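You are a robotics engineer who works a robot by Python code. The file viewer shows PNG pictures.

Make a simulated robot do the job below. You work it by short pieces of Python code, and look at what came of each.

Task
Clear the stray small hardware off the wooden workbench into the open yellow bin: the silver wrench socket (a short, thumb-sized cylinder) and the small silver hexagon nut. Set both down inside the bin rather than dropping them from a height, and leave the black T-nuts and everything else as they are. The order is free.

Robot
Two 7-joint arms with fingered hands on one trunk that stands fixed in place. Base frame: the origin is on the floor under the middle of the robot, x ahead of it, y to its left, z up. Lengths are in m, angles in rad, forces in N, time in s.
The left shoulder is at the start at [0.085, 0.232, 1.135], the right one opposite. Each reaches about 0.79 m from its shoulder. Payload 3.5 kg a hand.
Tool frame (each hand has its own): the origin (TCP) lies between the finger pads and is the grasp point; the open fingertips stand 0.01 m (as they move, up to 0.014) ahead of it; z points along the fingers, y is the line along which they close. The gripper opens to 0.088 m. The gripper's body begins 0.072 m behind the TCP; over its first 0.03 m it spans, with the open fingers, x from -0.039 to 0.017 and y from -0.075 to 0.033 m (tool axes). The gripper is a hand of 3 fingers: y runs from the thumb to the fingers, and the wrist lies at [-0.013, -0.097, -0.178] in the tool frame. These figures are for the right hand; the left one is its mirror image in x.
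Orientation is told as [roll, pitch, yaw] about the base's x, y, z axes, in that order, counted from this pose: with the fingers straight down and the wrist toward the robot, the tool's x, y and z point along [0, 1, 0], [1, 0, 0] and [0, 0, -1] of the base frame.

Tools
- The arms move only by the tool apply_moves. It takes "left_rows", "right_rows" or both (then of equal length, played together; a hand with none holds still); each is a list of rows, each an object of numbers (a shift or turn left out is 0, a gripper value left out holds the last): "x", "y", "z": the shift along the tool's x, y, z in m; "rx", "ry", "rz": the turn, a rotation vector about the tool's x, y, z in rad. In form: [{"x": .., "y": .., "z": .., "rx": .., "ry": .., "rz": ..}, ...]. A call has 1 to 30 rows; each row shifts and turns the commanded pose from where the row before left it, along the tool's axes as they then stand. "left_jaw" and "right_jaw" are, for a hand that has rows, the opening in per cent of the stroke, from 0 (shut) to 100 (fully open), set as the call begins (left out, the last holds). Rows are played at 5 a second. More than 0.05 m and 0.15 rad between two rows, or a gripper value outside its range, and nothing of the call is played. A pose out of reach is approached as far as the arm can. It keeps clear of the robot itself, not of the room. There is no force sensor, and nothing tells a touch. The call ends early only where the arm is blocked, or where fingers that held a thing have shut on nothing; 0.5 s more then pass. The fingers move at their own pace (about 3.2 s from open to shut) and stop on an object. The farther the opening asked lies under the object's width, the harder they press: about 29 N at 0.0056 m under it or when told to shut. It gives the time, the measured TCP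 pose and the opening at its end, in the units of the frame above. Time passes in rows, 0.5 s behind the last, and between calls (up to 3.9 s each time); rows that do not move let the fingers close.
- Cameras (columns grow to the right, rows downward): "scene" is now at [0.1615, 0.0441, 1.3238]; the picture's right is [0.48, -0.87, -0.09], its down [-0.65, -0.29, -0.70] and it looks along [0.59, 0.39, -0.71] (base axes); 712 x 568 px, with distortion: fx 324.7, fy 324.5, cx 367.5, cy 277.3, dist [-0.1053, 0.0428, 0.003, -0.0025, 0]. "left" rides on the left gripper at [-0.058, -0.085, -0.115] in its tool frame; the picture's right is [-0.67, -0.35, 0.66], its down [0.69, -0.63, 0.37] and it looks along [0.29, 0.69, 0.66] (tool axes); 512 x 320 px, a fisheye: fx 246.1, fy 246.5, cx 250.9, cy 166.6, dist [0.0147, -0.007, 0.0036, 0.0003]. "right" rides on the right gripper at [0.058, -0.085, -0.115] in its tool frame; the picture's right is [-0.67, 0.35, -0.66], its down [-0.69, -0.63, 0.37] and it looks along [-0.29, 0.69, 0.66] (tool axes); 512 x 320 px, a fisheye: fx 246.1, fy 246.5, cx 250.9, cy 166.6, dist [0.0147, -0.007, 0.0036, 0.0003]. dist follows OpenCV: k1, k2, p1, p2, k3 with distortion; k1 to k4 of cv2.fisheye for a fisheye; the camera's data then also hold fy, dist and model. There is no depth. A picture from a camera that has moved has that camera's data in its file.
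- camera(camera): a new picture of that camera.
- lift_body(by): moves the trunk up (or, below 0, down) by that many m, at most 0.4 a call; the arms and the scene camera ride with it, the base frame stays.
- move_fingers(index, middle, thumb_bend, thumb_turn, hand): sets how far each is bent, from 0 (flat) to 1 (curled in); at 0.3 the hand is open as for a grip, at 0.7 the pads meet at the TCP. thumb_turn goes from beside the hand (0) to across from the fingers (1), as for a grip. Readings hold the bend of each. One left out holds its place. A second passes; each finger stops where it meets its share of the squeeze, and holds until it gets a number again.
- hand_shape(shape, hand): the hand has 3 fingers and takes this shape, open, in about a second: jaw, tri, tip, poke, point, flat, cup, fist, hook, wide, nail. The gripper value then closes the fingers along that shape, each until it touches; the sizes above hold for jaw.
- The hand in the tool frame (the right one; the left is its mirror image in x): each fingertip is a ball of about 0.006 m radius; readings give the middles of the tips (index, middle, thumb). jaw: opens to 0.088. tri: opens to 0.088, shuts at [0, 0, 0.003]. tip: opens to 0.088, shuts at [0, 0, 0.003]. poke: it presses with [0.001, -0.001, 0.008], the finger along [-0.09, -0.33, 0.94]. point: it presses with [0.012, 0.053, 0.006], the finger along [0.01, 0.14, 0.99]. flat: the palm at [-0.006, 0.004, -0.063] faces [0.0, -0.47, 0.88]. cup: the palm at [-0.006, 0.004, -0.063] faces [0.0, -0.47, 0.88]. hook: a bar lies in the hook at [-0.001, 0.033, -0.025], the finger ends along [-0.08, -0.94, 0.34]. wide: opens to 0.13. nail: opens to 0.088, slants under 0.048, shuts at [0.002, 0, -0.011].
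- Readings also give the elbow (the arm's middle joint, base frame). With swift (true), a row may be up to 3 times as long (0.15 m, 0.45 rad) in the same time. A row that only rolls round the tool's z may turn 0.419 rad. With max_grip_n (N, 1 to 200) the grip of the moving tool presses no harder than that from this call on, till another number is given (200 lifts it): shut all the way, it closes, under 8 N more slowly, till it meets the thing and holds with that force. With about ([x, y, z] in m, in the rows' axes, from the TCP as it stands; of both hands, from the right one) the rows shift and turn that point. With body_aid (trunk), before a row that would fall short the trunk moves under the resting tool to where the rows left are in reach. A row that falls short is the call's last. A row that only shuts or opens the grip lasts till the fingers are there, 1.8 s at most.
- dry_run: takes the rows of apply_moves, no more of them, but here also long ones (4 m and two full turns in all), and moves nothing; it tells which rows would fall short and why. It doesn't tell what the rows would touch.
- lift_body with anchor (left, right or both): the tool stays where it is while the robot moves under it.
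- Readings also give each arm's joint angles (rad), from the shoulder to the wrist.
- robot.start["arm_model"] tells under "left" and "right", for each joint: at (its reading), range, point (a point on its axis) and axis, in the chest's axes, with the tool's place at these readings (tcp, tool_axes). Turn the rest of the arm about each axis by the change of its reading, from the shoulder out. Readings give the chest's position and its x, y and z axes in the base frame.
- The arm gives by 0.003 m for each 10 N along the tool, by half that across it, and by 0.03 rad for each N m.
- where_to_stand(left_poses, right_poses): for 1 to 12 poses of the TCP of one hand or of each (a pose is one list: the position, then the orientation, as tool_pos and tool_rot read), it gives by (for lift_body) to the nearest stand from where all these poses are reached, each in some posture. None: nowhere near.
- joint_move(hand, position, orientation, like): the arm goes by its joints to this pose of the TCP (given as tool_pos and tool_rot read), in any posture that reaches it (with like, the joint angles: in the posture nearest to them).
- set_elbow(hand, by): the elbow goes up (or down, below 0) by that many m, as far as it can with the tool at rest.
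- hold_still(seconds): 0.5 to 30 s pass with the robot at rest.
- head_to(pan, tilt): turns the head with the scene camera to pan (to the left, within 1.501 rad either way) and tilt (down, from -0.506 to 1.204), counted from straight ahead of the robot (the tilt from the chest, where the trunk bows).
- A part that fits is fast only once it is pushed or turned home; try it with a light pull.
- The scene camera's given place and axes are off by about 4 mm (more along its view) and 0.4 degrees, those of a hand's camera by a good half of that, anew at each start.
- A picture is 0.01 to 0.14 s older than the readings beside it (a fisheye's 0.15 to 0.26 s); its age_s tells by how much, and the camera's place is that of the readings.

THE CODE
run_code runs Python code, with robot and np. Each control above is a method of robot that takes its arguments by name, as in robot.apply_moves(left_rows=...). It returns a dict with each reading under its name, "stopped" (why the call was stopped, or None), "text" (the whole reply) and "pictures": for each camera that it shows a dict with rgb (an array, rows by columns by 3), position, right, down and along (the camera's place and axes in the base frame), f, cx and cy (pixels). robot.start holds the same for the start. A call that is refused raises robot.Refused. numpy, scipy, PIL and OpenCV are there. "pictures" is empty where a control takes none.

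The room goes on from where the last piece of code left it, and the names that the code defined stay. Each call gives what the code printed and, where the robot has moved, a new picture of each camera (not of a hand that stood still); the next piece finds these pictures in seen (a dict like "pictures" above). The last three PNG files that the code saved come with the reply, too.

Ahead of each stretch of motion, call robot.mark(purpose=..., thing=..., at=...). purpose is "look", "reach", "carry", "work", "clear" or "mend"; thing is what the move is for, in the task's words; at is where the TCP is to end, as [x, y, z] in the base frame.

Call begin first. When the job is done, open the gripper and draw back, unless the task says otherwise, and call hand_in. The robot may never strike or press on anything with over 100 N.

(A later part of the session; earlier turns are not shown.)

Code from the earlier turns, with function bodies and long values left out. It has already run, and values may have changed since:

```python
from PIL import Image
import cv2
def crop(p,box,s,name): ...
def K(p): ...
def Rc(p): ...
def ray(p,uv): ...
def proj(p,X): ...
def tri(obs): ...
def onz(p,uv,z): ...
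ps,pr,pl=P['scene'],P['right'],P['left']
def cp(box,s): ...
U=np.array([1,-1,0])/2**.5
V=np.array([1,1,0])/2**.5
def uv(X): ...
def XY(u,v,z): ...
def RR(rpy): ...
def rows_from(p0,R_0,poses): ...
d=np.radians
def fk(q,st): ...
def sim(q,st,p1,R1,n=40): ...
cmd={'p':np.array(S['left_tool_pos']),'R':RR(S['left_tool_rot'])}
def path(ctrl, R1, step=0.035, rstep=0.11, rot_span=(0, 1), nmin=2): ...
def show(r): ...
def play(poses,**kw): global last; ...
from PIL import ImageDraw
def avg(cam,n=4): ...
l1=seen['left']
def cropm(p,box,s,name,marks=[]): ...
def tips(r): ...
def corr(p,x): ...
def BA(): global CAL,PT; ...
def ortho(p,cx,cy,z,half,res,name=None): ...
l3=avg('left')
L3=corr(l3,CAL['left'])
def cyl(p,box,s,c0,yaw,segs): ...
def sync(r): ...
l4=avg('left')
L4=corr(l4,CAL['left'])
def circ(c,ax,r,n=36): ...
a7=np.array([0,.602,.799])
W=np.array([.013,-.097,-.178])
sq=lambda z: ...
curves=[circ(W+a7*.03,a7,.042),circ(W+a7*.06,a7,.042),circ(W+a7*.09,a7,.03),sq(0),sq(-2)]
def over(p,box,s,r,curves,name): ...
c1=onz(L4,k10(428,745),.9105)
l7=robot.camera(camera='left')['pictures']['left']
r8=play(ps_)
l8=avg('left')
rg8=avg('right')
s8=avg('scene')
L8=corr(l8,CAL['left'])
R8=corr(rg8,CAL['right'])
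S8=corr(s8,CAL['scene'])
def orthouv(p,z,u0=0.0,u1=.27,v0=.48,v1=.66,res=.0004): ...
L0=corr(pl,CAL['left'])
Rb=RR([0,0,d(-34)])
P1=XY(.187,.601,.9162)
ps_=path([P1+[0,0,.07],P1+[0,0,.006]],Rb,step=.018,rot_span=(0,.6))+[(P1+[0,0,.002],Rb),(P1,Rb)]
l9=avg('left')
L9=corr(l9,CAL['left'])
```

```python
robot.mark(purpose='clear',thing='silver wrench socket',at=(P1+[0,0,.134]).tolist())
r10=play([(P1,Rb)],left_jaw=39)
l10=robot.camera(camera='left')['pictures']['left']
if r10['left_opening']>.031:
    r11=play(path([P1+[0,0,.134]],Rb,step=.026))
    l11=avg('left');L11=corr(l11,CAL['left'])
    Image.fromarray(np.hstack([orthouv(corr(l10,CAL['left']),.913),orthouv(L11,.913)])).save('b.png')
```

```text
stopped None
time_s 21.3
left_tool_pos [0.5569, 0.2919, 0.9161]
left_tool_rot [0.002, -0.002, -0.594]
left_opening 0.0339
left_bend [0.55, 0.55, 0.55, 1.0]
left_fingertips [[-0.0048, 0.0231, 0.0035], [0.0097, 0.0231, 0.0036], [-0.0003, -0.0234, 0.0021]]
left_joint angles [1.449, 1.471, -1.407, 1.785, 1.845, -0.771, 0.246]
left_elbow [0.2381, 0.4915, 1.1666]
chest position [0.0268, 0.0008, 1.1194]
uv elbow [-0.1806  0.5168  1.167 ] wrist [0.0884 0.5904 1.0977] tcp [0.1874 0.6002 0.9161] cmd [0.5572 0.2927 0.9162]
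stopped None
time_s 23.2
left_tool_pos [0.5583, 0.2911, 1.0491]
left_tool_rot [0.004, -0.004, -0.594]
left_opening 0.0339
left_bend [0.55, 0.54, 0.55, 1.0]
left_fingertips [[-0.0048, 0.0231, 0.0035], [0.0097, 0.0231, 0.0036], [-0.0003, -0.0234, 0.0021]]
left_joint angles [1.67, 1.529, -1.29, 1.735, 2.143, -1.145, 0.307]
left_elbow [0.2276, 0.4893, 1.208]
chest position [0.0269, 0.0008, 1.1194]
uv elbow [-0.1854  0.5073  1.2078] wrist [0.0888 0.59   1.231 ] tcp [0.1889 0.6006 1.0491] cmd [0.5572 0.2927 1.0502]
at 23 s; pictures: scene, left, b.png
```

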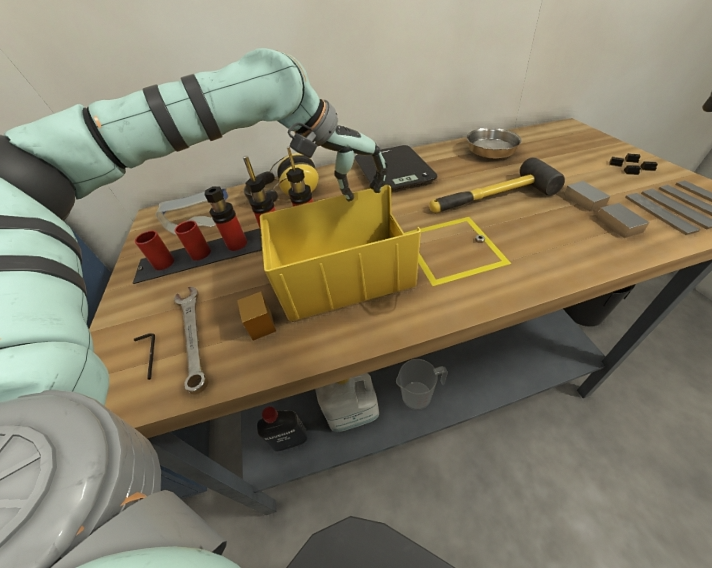

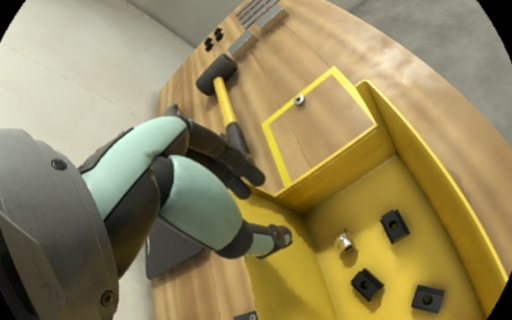

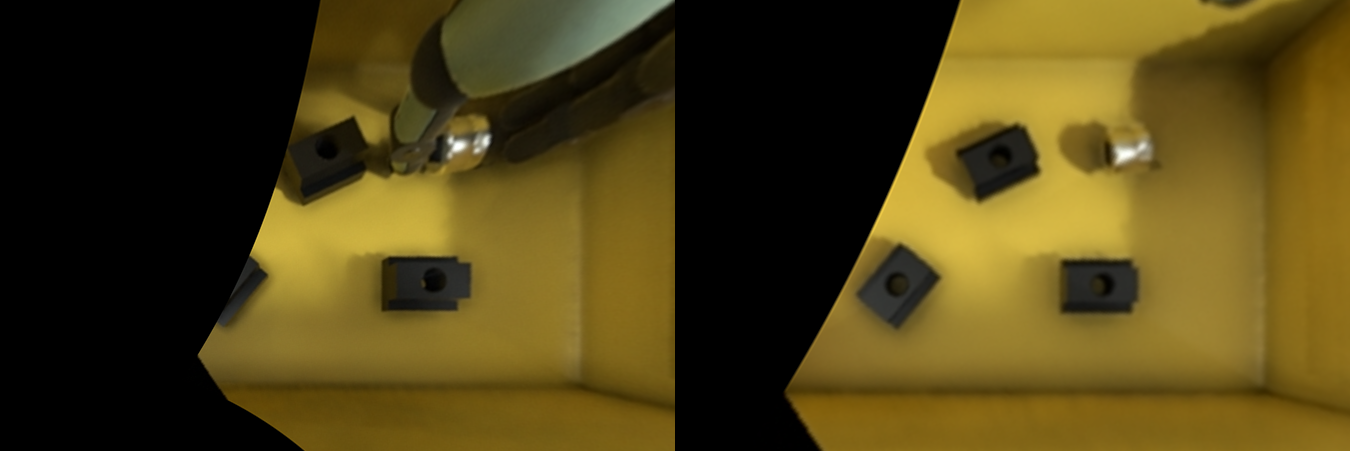

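```python
def hole(p,guess,z=.909,half=.007):
    im=ortho(p,guess[0],guess[1],z,half,.0001).astype(float).mean(2);n=im.shape[0];g=(np.arange(n)+.5)*.0001-half
    Y,X=np.meshgrid(guess[1]-g,guess[0]-g);m=(im<(im.min()+np.percentile(im,70))/2)&(np.hypot(X-guess[0],Y-guess[1])<half)
    return np.array([X[m].mean(),Y[m].mean(),z])
for n,p in [('l1',l1),('l3',l3),('l4',l4),('l7',l7),('l8',l8),('l11',l11)]:
    print(n,hole(corr(p,CAL['left']),[.6925,.114]).round(4))
Nn=hole(L4,[.6925,.114])
ims=[]
for p in (L4,corr(l7,CAL['left']),L3):
    h=hole(p,[.6925,.114]);im=Image.fromarray(ortho(p,*h,.015,.00007));D=ImageDraw.Draw(im);m=im.width/2
    t=d(14+30+60*np.arange(7));rr_=.008/np.cos(d(30))/.00007
    D.line([(m-rr_*np.sin(x),m-rr_*np.cos(x)) for x in t],fill='red');ims.append(np.array(im))
Image.fromarray(np.hstack(ims)).save('a.png')
Rn=RR([0,0,d(-46)])
print(robot.dry_run(left_rows=rows_from(cmd['p'],cmd['R'],[([.692,.114,1.0],Rn),([.692,.114,.895],Rn)]))['text'])
q=sim(np.array(r11['left_joint angles']),r11,[.692,.114,.9],Rn);print([uv(x) for x in fk(q,r11)[2][[3,5]]])
```

```text
l1 [0.6943 0.1133 0.909 ]
l3 [0.6918 0.1136 0.909 ]
l4 [0.6915 0.1142 0.909 ]
l7 [0.6953 0.1141 0.909 ]
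l8 [0.6926 0.1134 0.909 ]
l11 [0.6919 0.1147 0.909 ]
every row is in reach
left fingertips at the last pose, as now bent (base frame): [[0.705, 0.093, 0.891], [0.716, 0.104, 0.891], [0.676, 0.13, 0.892]]
[array([0.0421, 0.4899, 1.1062]), array([0.312 , 0.5842, 1.0778])]
at 23 s; pictures: scene, a.png
```

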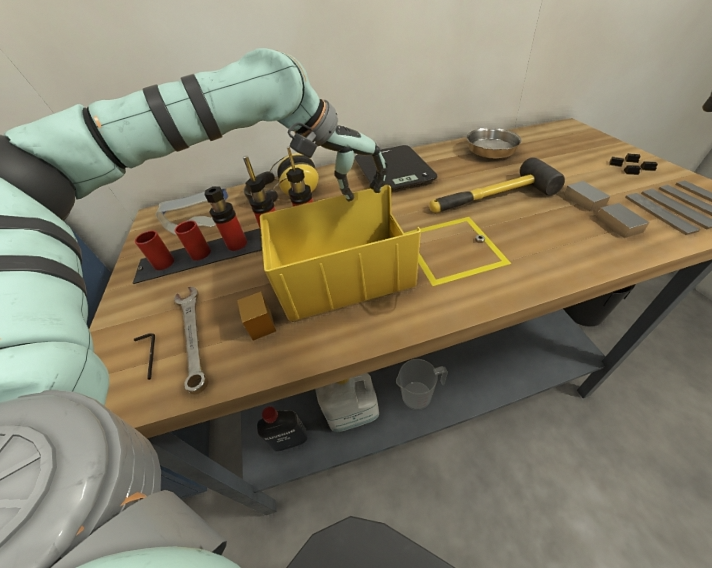

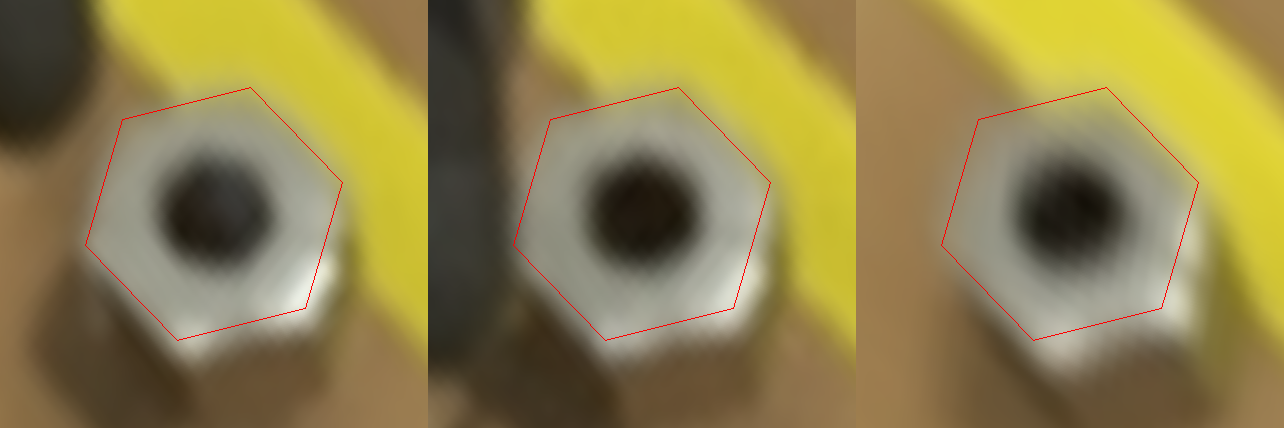

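```python
Rn=RR([0,0,d(-48)])
H=np.array([.6925,.114,.935])+Rn[:,0]*.002
robot.mark(purpose='reach',thing='small silver hexagon nut',at=[float(H[0]),float(H[1]),.9])
r=robot.hand_shape(shape='nail',hand='left');show(r)
r12=play(path([XY(.30,.585,1.06),H+[0,0,.11],H],Rn,step=.028,rot_span=(0,.7)),left_jaw=31)
```

```text
stopped None
time_s 24.1
left_tool_pos [0.5582, 0.2912, 1.0488]
left_tool_rot [0.002, -0.002, -0.594]
left_opening 0.0805
left_bend [0.31, 0.9, 0.34, 0.98]
left_fingertips [[-0.0014, 0.0474, 0.0029], [0.0082, -0.004, -0.0361], [0.0, -0.049, 0.0009]]
left_joint angles [1.67, 1.529, -1.29, 1.735, 2.143, -1.145, 0.307]
left_elbow [0.2276, 0.4893, 1.208]
chest position [0.0268, 0.0008, 1.1194]
uv elbow [-0.1855  0.5072  1.2078] wrist [0.0888 0.5899 1.2311] tcp [0.1888 0.6006 1.0488] cmd [0.5572 0.2927 1.0502]
stopped None
time_s 27.5
left_tool_pos [0.6951, 0.1136, 0.9342]
left_tool_rot [0.002, -0.002, -0.838]
left_opening 0.0277
left_bend [0.68, 0.93, 0.5, 1.0]
left_fingertips [[-0.0008, 0.0196, -0.0099], [0.006, -0.0032, -0.039], [-0.0008, -0.0195, -0.0121]]
left_joint angles [1.62, 0.714, -1.302, 0.934, 2.1, -1.058, -0.08]
left_elbow [0.3776, 0.3219, 1.1264]
chest position [0.027, -0.0005, 1.1187]
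uv elbow [0.0417 0.4909 1.1272] wrist [0.313  0.5847 1.1151] tcp [0.4112 0.5718 0.9342] cmd [0.694  0.1153 0.935 ]
at 27 s; pictures: scene, left
```

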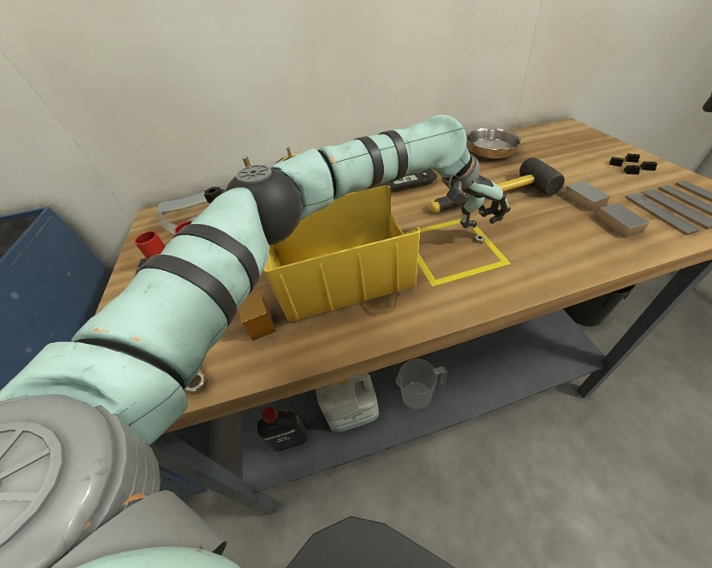

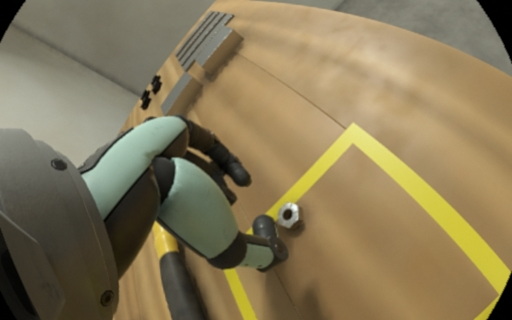

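```python
l12=avg('left');rg12=avg('right');s12=avg('scene')
L12=corr(l12,CAL['left']);R12=corr(rg12,CAL['right']);S12=corr(s12,CAL['scene'])
h=hole(L12,[.6925,.114]);print(h,uv(h),'tips',tips(r12).round(4),'mid',tips(r12)[[0,2]].mean(0))
cropm(L12,(190,120,330,290),6,'a.png',list(tips(r12))+[h])
cropm(S12,(440,170,530,260),11,'b.png',list(tips(r12))+[h])
cropm(R12,(50,20,180,140),8,'c.png',list(tips(r12))+[h])
```

```text
[0.69235402 0.11407479 0.909     ] [0.4089 0.5702 0.909 ] tips [[0.7076 0.0985 0.9441]
 [0.6973 0.12   0.9732]
 [0.6814 0.1276 0.9463]] mid [0.69450774 0.11302931 0.94519846]
at 27 s; pictures: a.png, b.png, c.png
```

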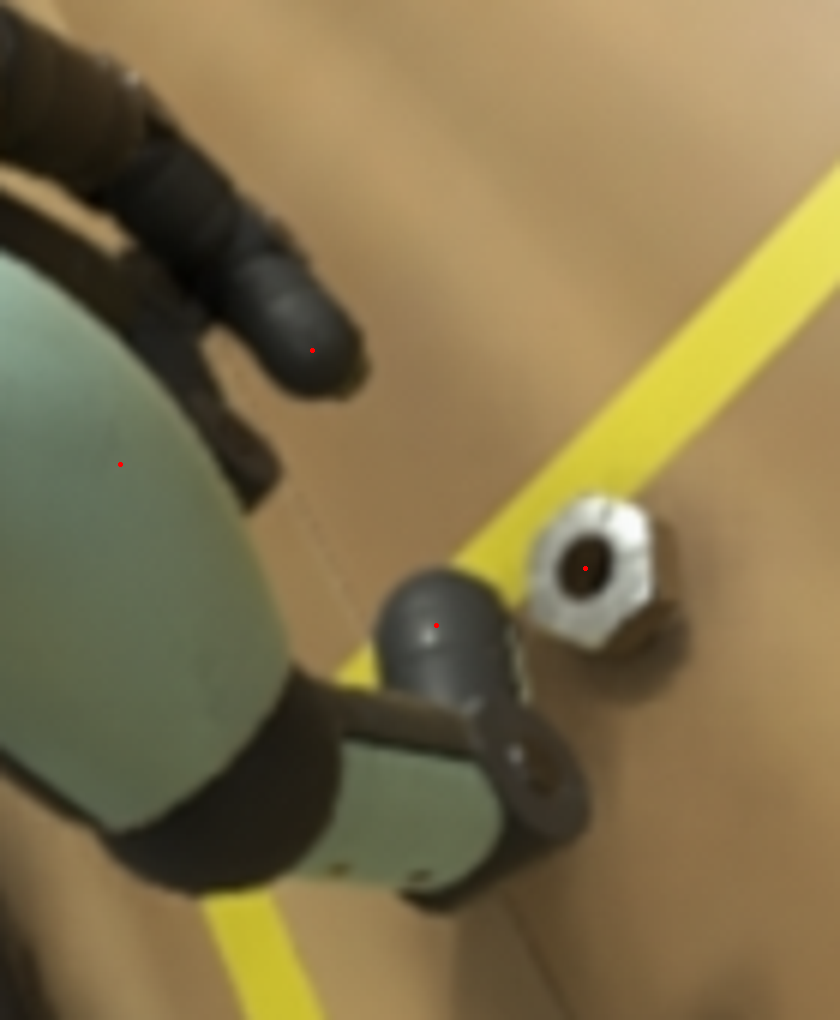

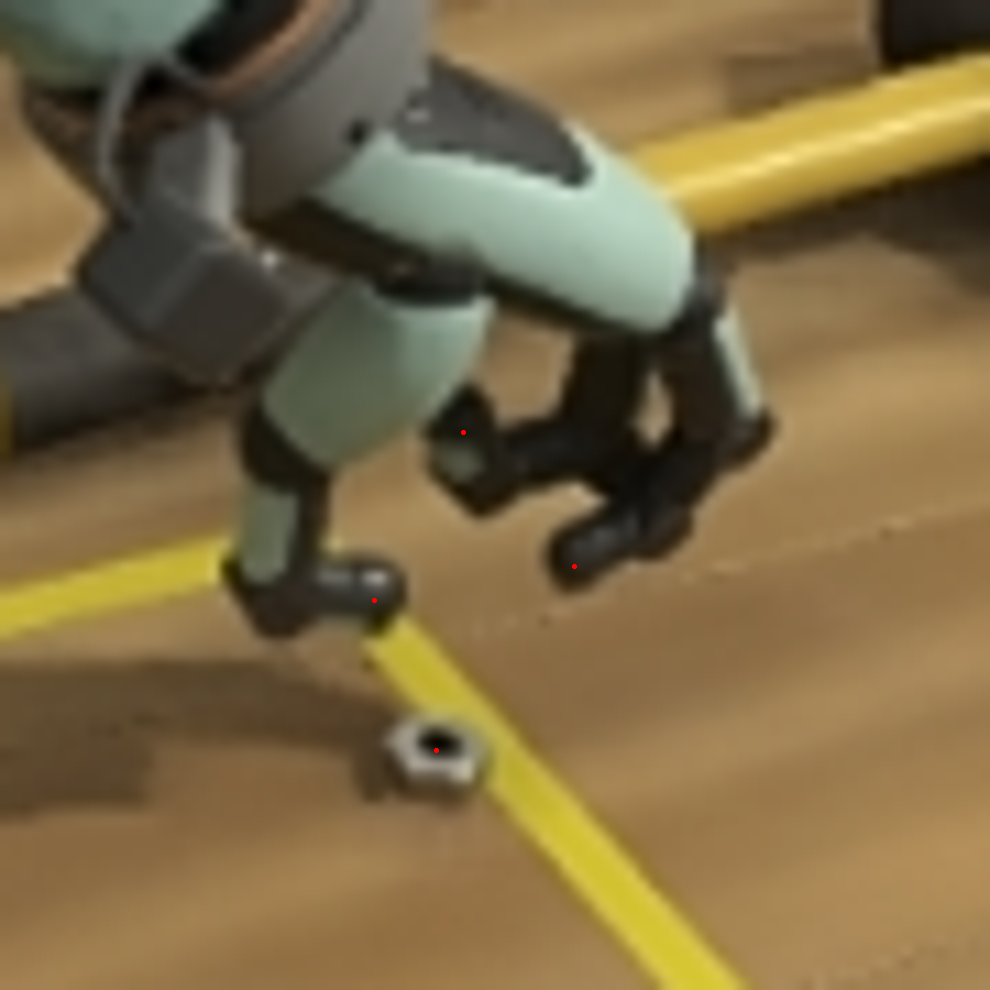

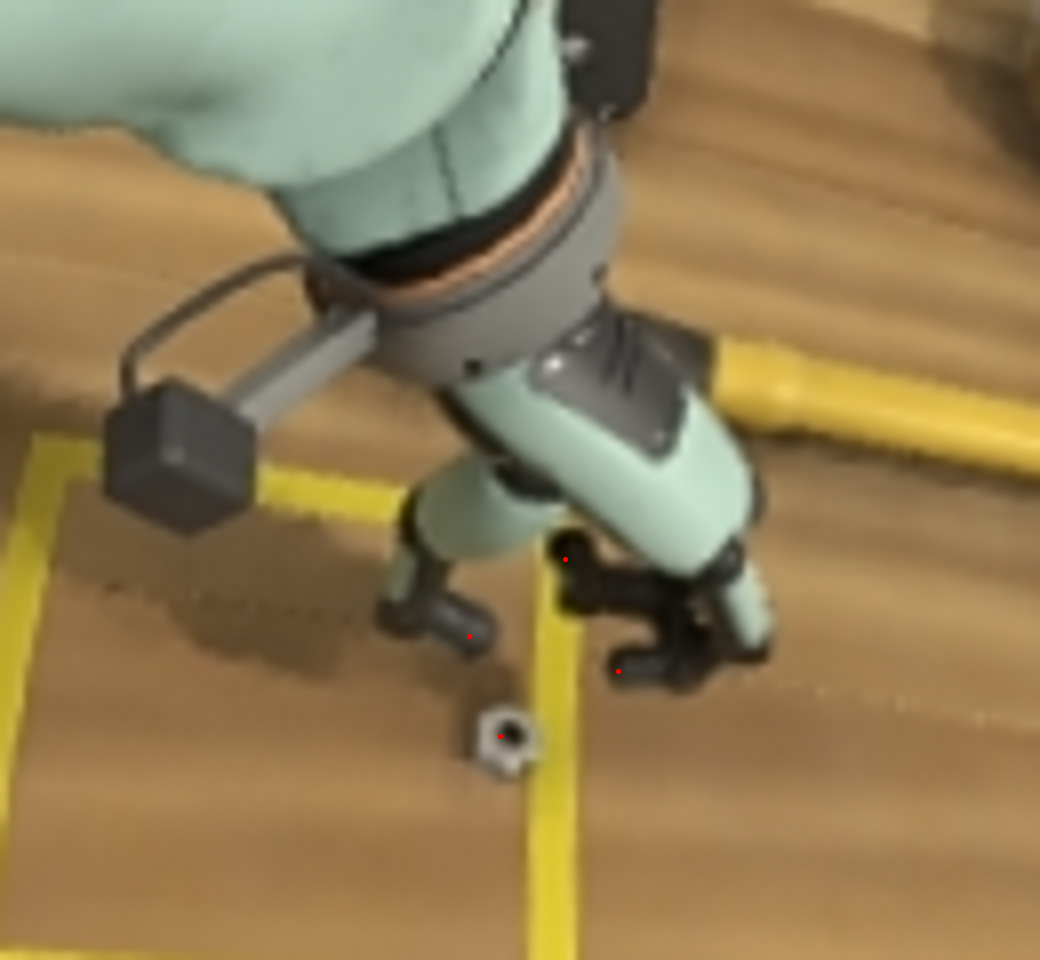

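```python
mid=tips(r12)[[0,2]].mean(0)
G=cmd['p']+[h[0]-mid[0]+.0003,h[1]-mid[1],0];G[2]=.8965
robot.mark(purpose='reach',thing='small silver hexagon nut',at=G.tolist())
r13=play(path([G+[0,0,.025],G+[0,0,.004]],Rn,step=.011)+[(G+[0,0,.0015],Rn),(G,Rn)])
l13=avg('left');L13=corr(l13,CAL['left']);S13=corr(avg('scene'),CAL['scene'])
print(tips(r13).round(4))
cropm(L13,(200,140,310,280),7,'a.png',list(tips(r13))+[h])
cropm(S13,(445,200,520,265),13,'b.png',list(tips(r13))+[h])
```

```text
stopped None
time_s 29.6
left_tool_pos [0.693, 0.1149, 0.8956]
left_tool_rot [0.002, -0.004, -0.838]
left_opening 0.0272
left_bend [0.69, 0.93, 0.5, 1.0]
left_fingertips [[-0.0006, 0.0189, -0.0106], [0.006, -0.0032, -0.039], [-0.0008, -0.0195, -0.0121]]
left_joint angles [1.553, 0.689, -1.297, 0.922, 2.054, -0.993, -0.122]
left_elbow [0.3742, 0.3229, 1.1073]
chest position [0.0267, -0.0007, 1.1187]
uv elbow [0.0416 0.4894 1.1055] wrist [0.3113 0.5844 1.0762] tcp [0.4088 0.5713 0.8956] cmd [0.6921 0.1164 0.8965]
[[0.7052 0.1005 0.9063]
 [0.6952 0.1214 0.9346]
 [0.6793 0.1289 0.9076]]
at 30 s; pictures: scene, left, a.png, b.png
```

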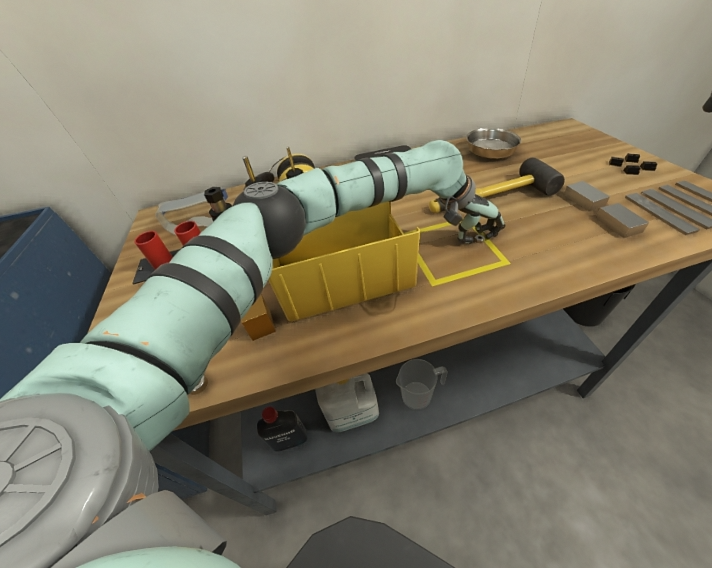

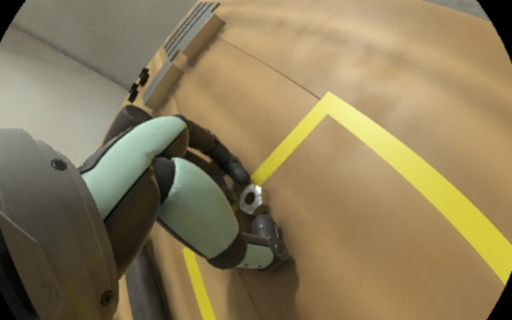

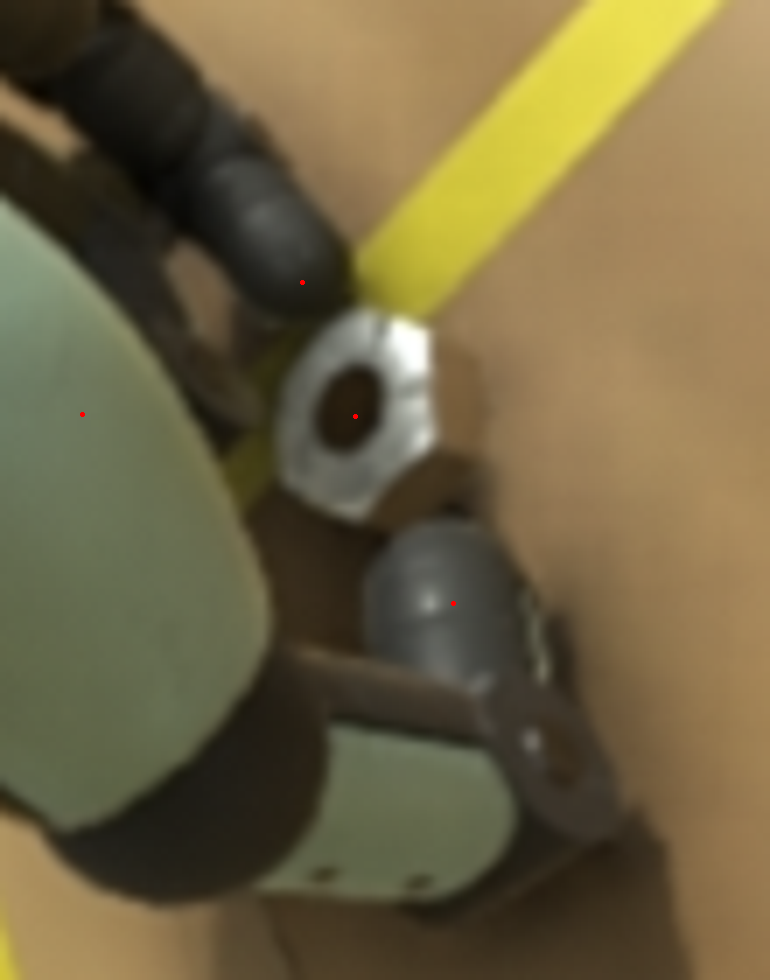

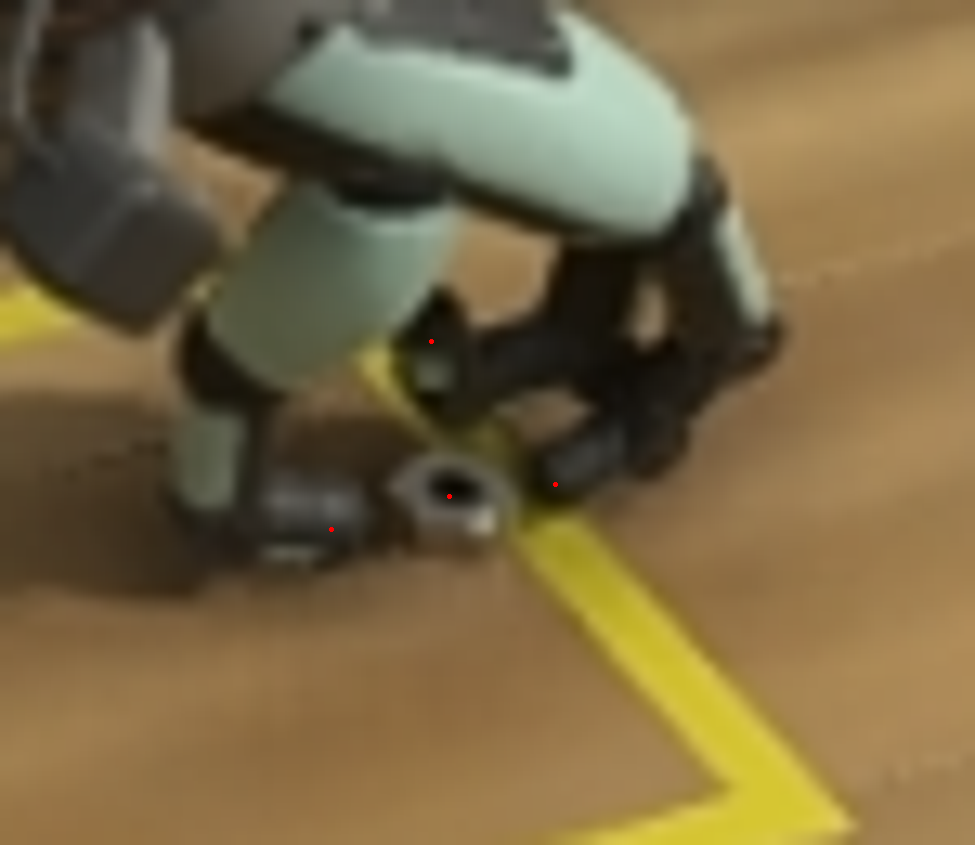

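```python
r14=play([(G,Rn)],left_jaw=0,max_grip_n=5)
l14=robot.camera(camera='left')['pictures']['left'];ims=[l14]
if .011<r14['left_opening']<.021:
    robot.mark(purpose='carry',thing='small silver hexagon nut',at=XY(.175,.573,.9).tolist())
    r15=play([(G+[0,0,z],Rn) for z in (.005,.013,.021,.029,.037)])
    l15=avg('left');ims.append(l15)
    S15=corr(avg('scene'),CAL['scene']);R15=corr(avg('right'),CAL['right'])
    cropm(S15,(440,170,530,260),11,'b.png',list(tips(r15)))
    cropm(R15,(50,20,180,140),8,'c.png',list(tips(r15)))
Image.fromarray(np.hstack([cyl(x,(200,140,310,280),6,c1,0,[]) for x in ims])).save('a.png')
```

```text
stopped None
time_s 31.1
left_tool_pos [0.6925, 0.1152, 0.8951]
left_tool_rot [0.002, -0.002, -0.838]
left_opening 0.0134
left_bend [0.73, 0.97, 0.5, 1.0]
left_fingertips [[-0.0027, 0.0114, -0.0111], [0.0068, -0.0036, -0.0441], [-0.0019, -0.0143, -0.0117]]
left_joint angles [1.552, 0.691, -1.297, 0.927, 2.051, -0.993, -0.119]
left_elbow [0.3742, 0.3229, 1.1073]
chest position [0.027, -0.0006, 1.1186]
uv elbow [0.0412 0.49   1.1052] wrist [0.3111 0.5843 1.0756] tcp [0.4082 0.5711 0.8951] cmd [0.6921 0.1164 0.8965]
stopped None
time_s 32.5
left_tool_pos [0.6922, 0.1158, 0.9319]
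left_tool_rot [0.003, 0.0, -0.835]
left_opening 0.0133
left_bend [0.73, 1.0, 0.5, 1.0]
left_fingertips [[-0.0027, 0.0114, -0.0111], [0.0076, -0.0027, -0.0484], [-0.0019, -0.0143, -0.0117]]
left_joint angles [1.616, 0.726, -1.316, 0.953, 2.1, -1.044, -0.079]
left_elbow [0.3746, 0.3212, 1.1278]
chest position [0.0265, -0.0007, 1.1192]
uv elbow [0.0381 0.4922 1.1277] wrist [0.3098 0.5844 1.1123] tcp [0.4076 0.5713 0.9319] cmd [0.6921 0.1164 0.9335]
at 33 s; pictures: scene, left, b.png, c.png, a.png
```

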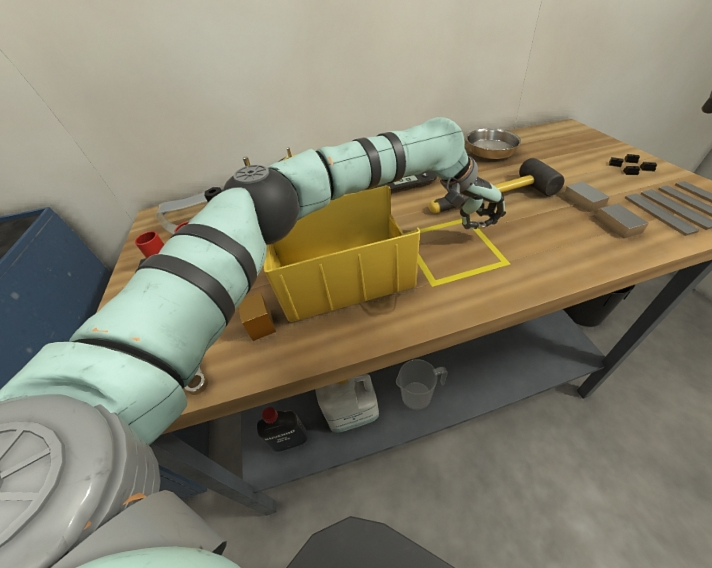

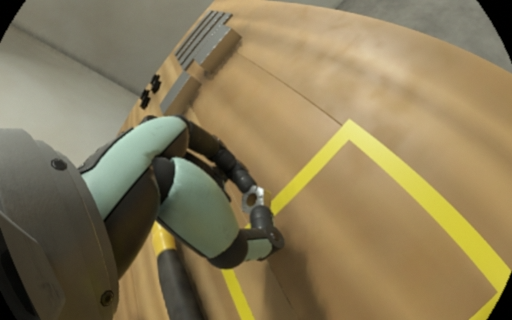

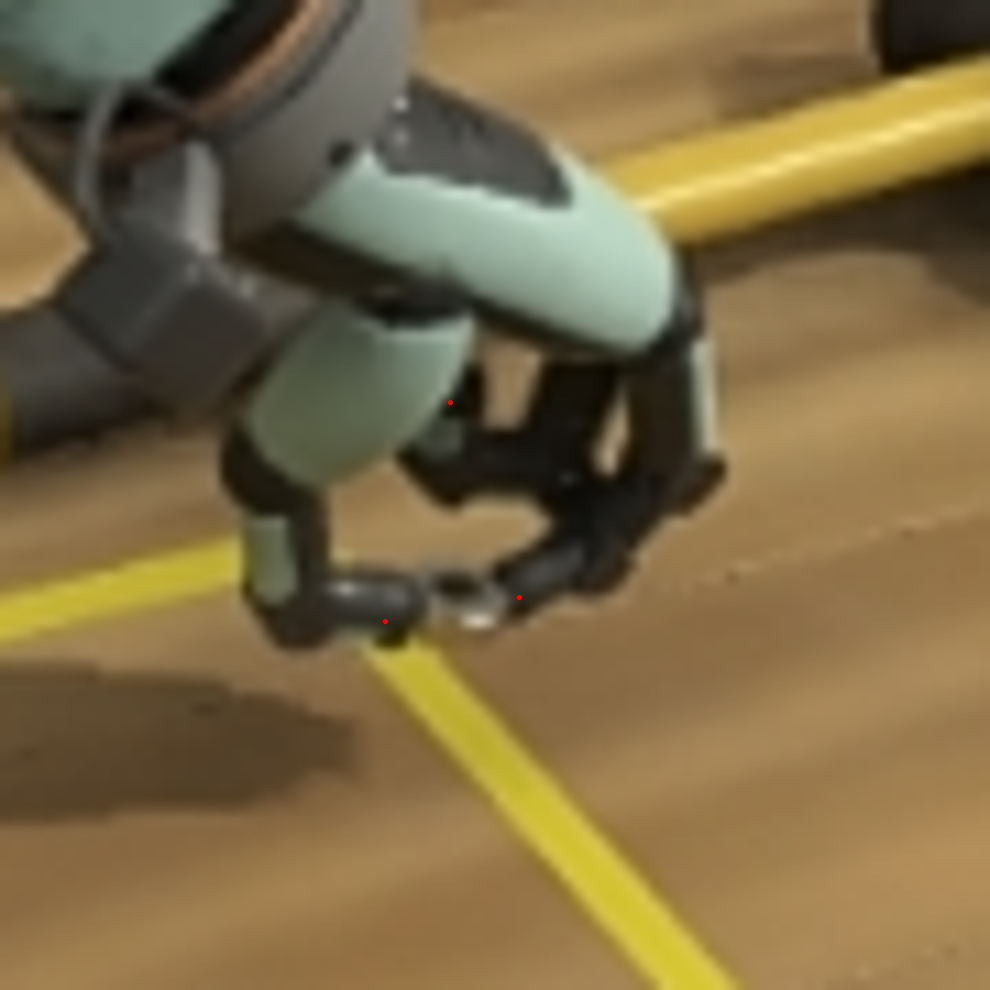

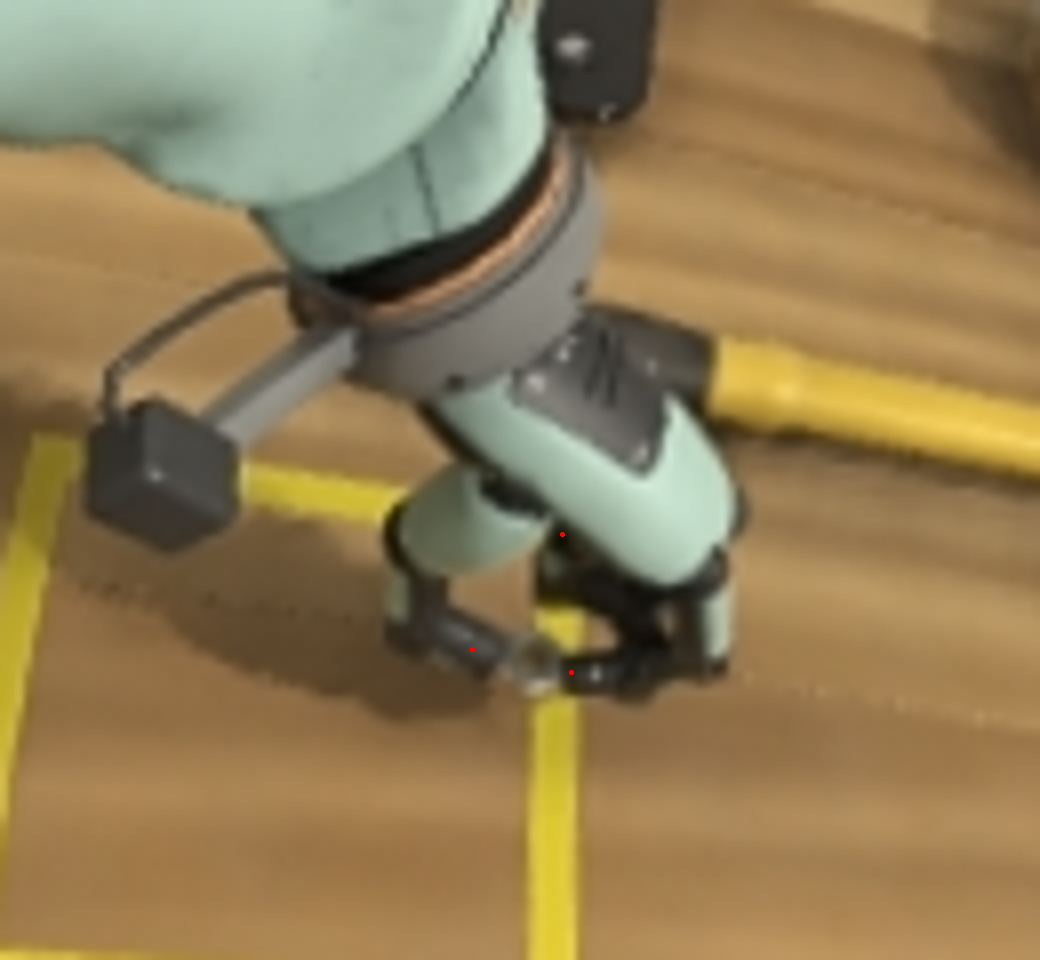

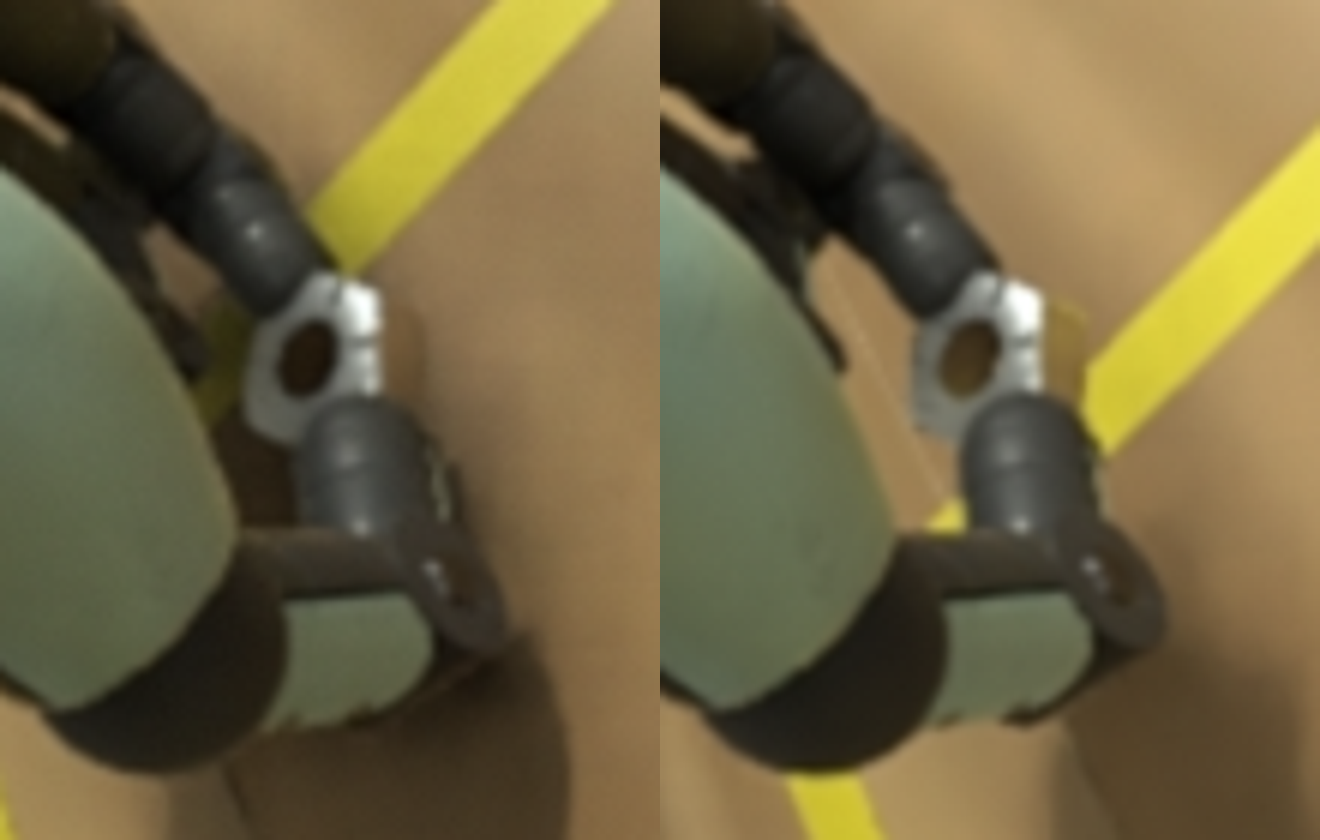

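```python
sa=cp((440,170),11);ra=cp((50,20),8)
def tool(r,X): return (RR(r['left_tool_rot']).T@(X-np.array(r['left_tool_pos']))).round(4)
def onplane(p,r,q,x):
    o,dd=ray(p,q);R=RR(r['left_tool_rot']);o=R.T@(o-np.array(r['left_tool_pos']));dd=R.T@dd;return (o+dd*(x-o[0])/dd[0]).round(4)
for n,r_,p,q in [('idx kn open',r12,S12,(775,430)),('idx dip open',r12,S12,(690,535)),('th kn open',r12,S12,(222,572)),('th kn low open',r12,S12,(275,637)),('idx kn',r15,S15,(727,470)),('th kn',r15,S15,(243,590)),('th mid',r15,S15,(220,460))]:
    print(n,onplane(p,r_,sa(*q),-.003 if 'idx' in n else 0))
print('idx kn',tool(r12,tri([(S12,sa(755,435)),(R12,ra(755,645))])[0]),'th kn',tool(r12,tri([(S12,sa(268,598)),(R12,ra(400,615))])[0]))
print('cam',tool(r12,tri([(S12,sa(190,292)),(R12,ra(180,456))])[0]),tool(r15,tri([(S15,sa(170,322)),(R15,ra(162,474))])[0]))
def sph():
    s=[((-.002,0,-.010),.0095),((-.001,.018,-.0105),.0065),((-.002,.028,-.014),.007),((-.003,.037,-.017),.008),((-.005,.053,-.031),.008),((-.001,-.018,-.012),.0065),((0,-.028,-.013),.007),((.001,-.039,-.016),.0085),((.004,-.037,-.04),.01),((-.0615,-.093,-.123),.017)]
    for t_,r_ in ((.085,.03),(.07,.031),(.05,.031),(.03,.04)): s+=[(x,0) for x in circ(W+a7*t_,a7,r_,16)]
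    s.append((W,.048))
    return np.array([x for x,_ in s]),np.array([x for _,x in s])
SC,SR=sph()
def boxd(Pq,c_,hs,ang=0):
    q=Pq-c_;ca,sn=np.cos(ang),np.sin(ang);q=np.c_[q[:,0]*ca+q[:,1]*sn,-q[:,0]*sn+q[:,1]*ca,q[:,2]];e_=np.abs(q)-hs
    return np.linalg.norm(np.maximum(e_,0),axis=1)+np.minimum(e_.max(1),0)
obst={'near':((.13,.451,.9),(.12,.05,.126),0),'far':((.13,.69,.9),(.12,.05,.126),0),'front':((.29,.57,.9),(.05,.07,.075),0),'rear':((-.025,.57,.9),(.05,.07,.126),0),
'T1':((.170,.5458,.912),(.014,.011,.008),0),'T2':((.129,.595,.912),(.014,.011,.008),d(25)),'sock':((.187,.601,.9135),(.0128,.0097,.0097),d(10))}
B=np.stack([U,V,[0,0,1]])
def clear(p,R):
    Pq=(p+SC@R.T)@B.T;return {k:round(float((boxd(Pq,np.array(c_),np.array(hs),an)-SR).min()),4) for k,(c_,hs,an) in obst.items()}
nutT=np.array([-.002,0,-.010]);res=[]
for u_ in np.arange(.16,.19,.002):
  for v_ in np.arange(.566,.582,.001):
    for yw in range(-52,-30,2):
      for ro in (0,-4,-8,-12):
        R=RR([d(ro),0,d(yw)]);p=XY(u_,v_,.909)-R@nutT;cl=clear(p,R);res.append((min(cl.values()),round(u_,3),round(v_,3),yw,ro,cl))
for ro in (0,-4,-8,-12): print(max((x for x in res if x[4]==ro),key=lambda x:x[0]))
```

```text
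idx kn open [-0.003   0.0528 -0.0327]
idx dip open [-0.003   0.0404 -0.0134]
th kn open [ 0.     -0.0495 -0.025 ]
th kn low open [ 0.     -0.0376 -0.0081]
idx kn [-0.003   0.0481 -0.0299]
th kn [ 0.     -0.0419 -0.0239]
th mid [ 0.     -0.0494 -0.0523]
idx kn [-0.0035  0.0478 -0.0336] th kn [ 0.0008 -0.0385 -0.0152]
cam [-0.0607 -0.0945 -0.1259] [-0.0613 -0.0941 -0.1251]
(0.0017, np.float64(0.178), np.float64(0.568), -52, 0, {'near': 0.0023, 'far': 0.0184, 'front': 0.0018, 'rear': 0.0296, 'T1': 0.0017, 'T2': 0.0025, 'sock': 0.0118})
(0.0026, np.float64(0.176), np.float64(0.569), -48, -4, {'near': 0.0045, 'far': 0.0133, 'front': 0.0032, 'rear': 0.0264, 'T1': 0.0027, 'T2': 0.0026, 'sock': 0.0107})
(0.0037, np.float64(0.174), np.float64(0.57), -42, -8, {'near': 0.0042, 'far': 0.0108, 'front': 0.0051, 'rear': 0.0209, 'T1': 0.0037, 'T2': 0.004, 'sock': 0.0098})
(0.0056, np.float64(0.174), np.float64(0.572), -36, -12, {'near': 0.0059, 'far': 0.0075, 'front': 0.0059, 'rear': 0.0154, 'T1': 0.0057, 'T2': 0.0056, 'sock': 0.0078})
at 33 s; pictures: none, as the robot has not moved
```

```python
Rp=RR([d(-12),0,d(-36)]);P2=XY(.174,.572,.9092)-Rp@nutT;print(P2,uv(P2))
robot.mark(purpose='carry',thing='small silver hexagon nut',at=P2.tolist())
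ps_=path([cmd['p']+[0,0,.11],XY(.29,.572,1.09),XY(.16,.572,1.09),P2+[0,0,.05]-U*.002],Rp,step=.025,rot_span=(.2,.85))
print(np.array([uv(p) for p,_ in ps_]),[min(clear(p,R).values()) for p,R in ps_])
print(robot.dry_run(left_rows=rows_from(cmd['p'],cmd['R'],ps_+[(P2,Rp)]))['text'])
assert min(min(clear(p,R).values()) for p,R in ps_)>.006
r16=play(ps_)
l16=avg('left');L16=corr(l16,CAL['left'])
Image.fromarray(np.hstack([orthouv(L9,.904),orthouv(L16,.904)])).save('b.png')
cropm(L16,(200,90,460,320),4,'a.png',[XY(.174,.572,.904)])
```

```text
[0.52742947 0.28132913 0.8990027 ] [0.174  0.5719 0.899 ]
[[0.4069 0.5717 0.9415]
 [0.4057 0.5717 0.9524]
 [0.4029 0.5717 0.9659]
 [0.3976 0.5717 0.9812]
 [0.3891 0.5717 0.9973]
 [0.3769 0.5718 1.0131]
 [0.3613 0.5718 1.0278]
 [0.3426 0.5718 1.0404]
 [0.3215 0.5719 1.0505]
 [0.2987 0.5719 1.0575]
 [0.275  0.5719 1.0611]
 [0.2512 0.5719 1.0606]
 [0.2284 0.5719 1.0556]
 [0.2082 0.5719 1.0457]
 [0.1922 0.5719 1.0315]
 [0.1814 0.5719 1.0147]
 [0.1752 0.5719 0.9976]
 [0.1723 0.5719 0.9817]
 [0.1714 0.5719 0.968 ]
 [0.1715 0.5719 0.957 ]
 [0.172  0.5719 0.949 ]] [0.0195, 0.0184, 0.0165, 0.0205, 0.0311, 0.0449, 0.0568, 0.0661, 0.0758, 0.074, 0.0759, 0.0726, 0.0698, 0.0651, 0.0591, 0.0531, 0.0409, 0.0314, 0.0214, 0.0131, 0.0088]
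every row is in reach
left fingertips at the last pose, as now bent (base frame): [[0.536, 0.273, 0.909], [0.536, 0.295, 0.943], [0.517, 0.289, 0.91]]
stopped None
time_s 37.8
left_tool_pos [0.5269, 0.2826, 0.9485]
left_tool_rot [-0.207, 0.0, -0.627]
left_opening 0.0133
left_bend [0.73, 1.0, 0.5, 1.0]
left_fingertips [[-0.0027, 0.0114, -0.0111], [0.0076, -0.0027, -0.0484], [-0.0019, -0.0143, -0.0117]]
left_joint angles [1.408, 1.536, -1.311, 1.782, 2.238, -0.881, 0.079]
left_elbow [0.2198, 0.5035, 1.1735]
chest position [0.026, 0.0007, 1.12]
uv elbow [-0.1999  0.5099  1.1726] wrist [0.0678 0.6014 1.1223] tcp [0.1727 0.5724 0.9485] cmd [0.526  0.2827 0.949 ]
at 38 s; pictures: scene, left, b.png, a.png
```

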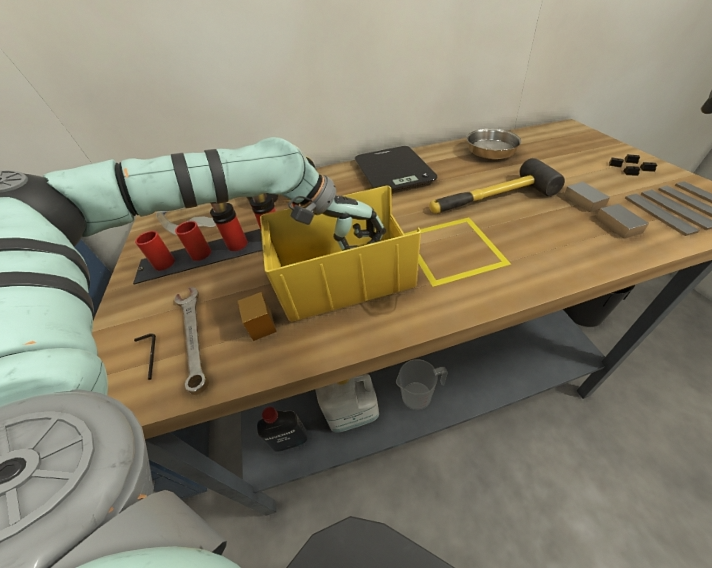

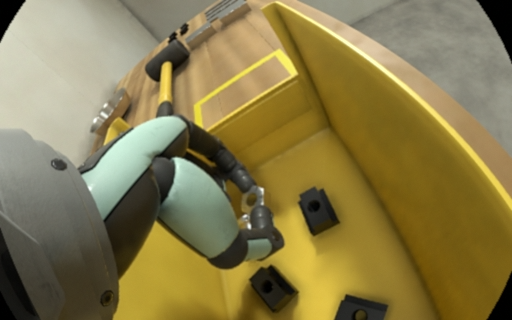

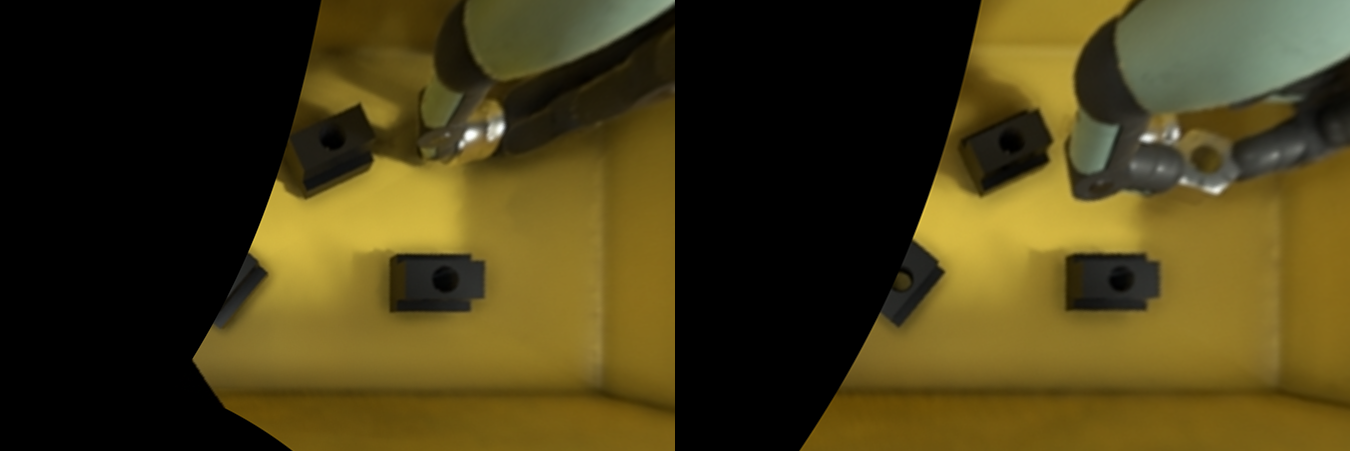

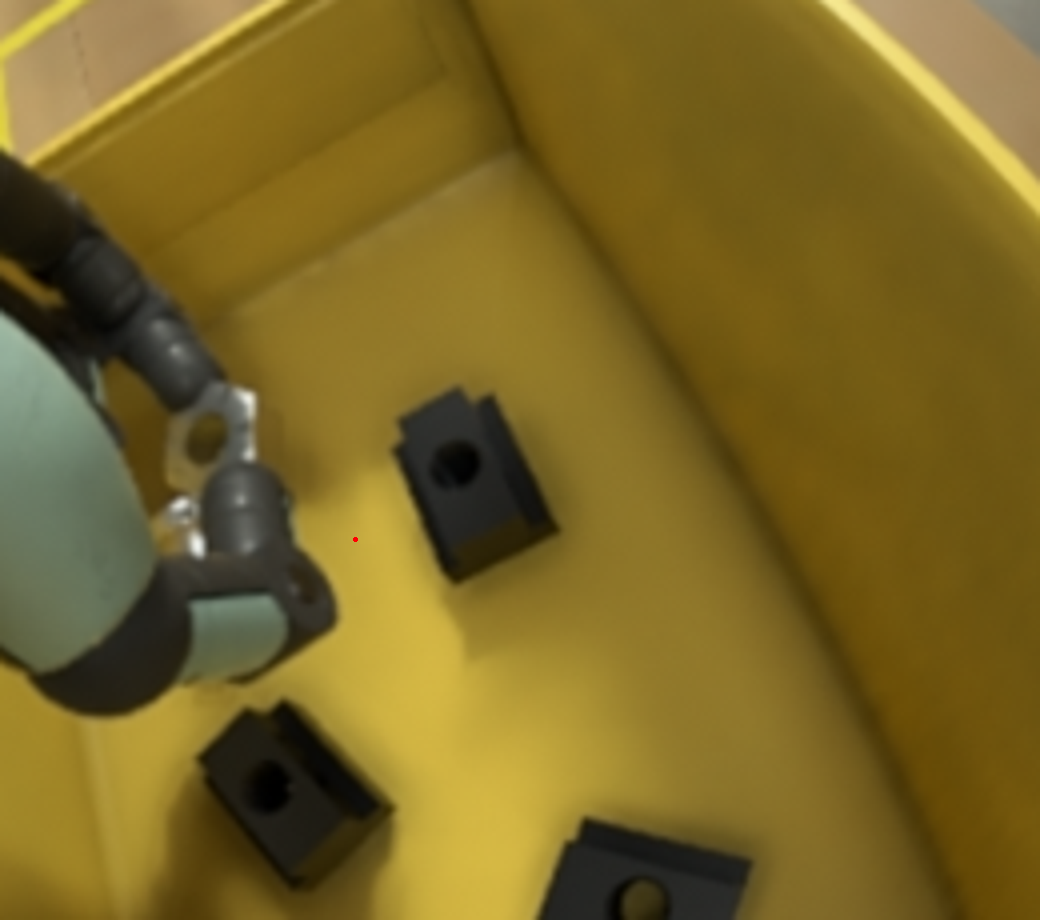

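```python
r17=play(path([P2+[0,0,.03],P2+[0,0,.005]],Rp,step=.012)+[(P2+[0,0,.002],Rp),(P2,Rp)])
l17=avg('left');L17=corr(l17,CAL['left']);print(tips(r17).round(4))
Image.fromarray(np.hstack([orthouv(L16,.904),orthouv(L17,.904)])).save('b.png')
Image.fromarray(np.hstack([cyl(x,(200,140,320,290),6,c1,0,[]) for x in (l16,l17)])).save('a.png')
```

```text
stopped None
time_s 39.5
left_tool_pos [0.5287, 0.2805, 0.8989]
left_tool_rot [-0.207, 0.0, -0.627]
left_opening 0.0128
left_bend [0.74, 1.0, 0.5, 1.0]
left_fingertips [[-0.0027, 0.0114, -0.0111], [0.0076, -0.0027, -0.0484], [-0.0015, -0.0144, -0.0114]]
left_joint angles [1.314, 1.48, -1.323, 1.758, 2.162, -0.773, 0.021]
left_elbow [0.2274, 0.4983, 1.1508]
chest position [0.0256, 0.0004, 1.1201]
uv elbow [-0.1922  0.5144  1.1519] wrist [0.0706 0.6013 1.0746] tcp [0.1755 0.5722 0.8989] cmd [0.5274 0.2813 0.899 ]
[[0.5377 0.2735 0.9103]
 [0.5367 0.2962 0.9447]
 [0.5176 0.2897 0.9104]]
at 39 s; pictures: scene, left, b.png, a.png
```

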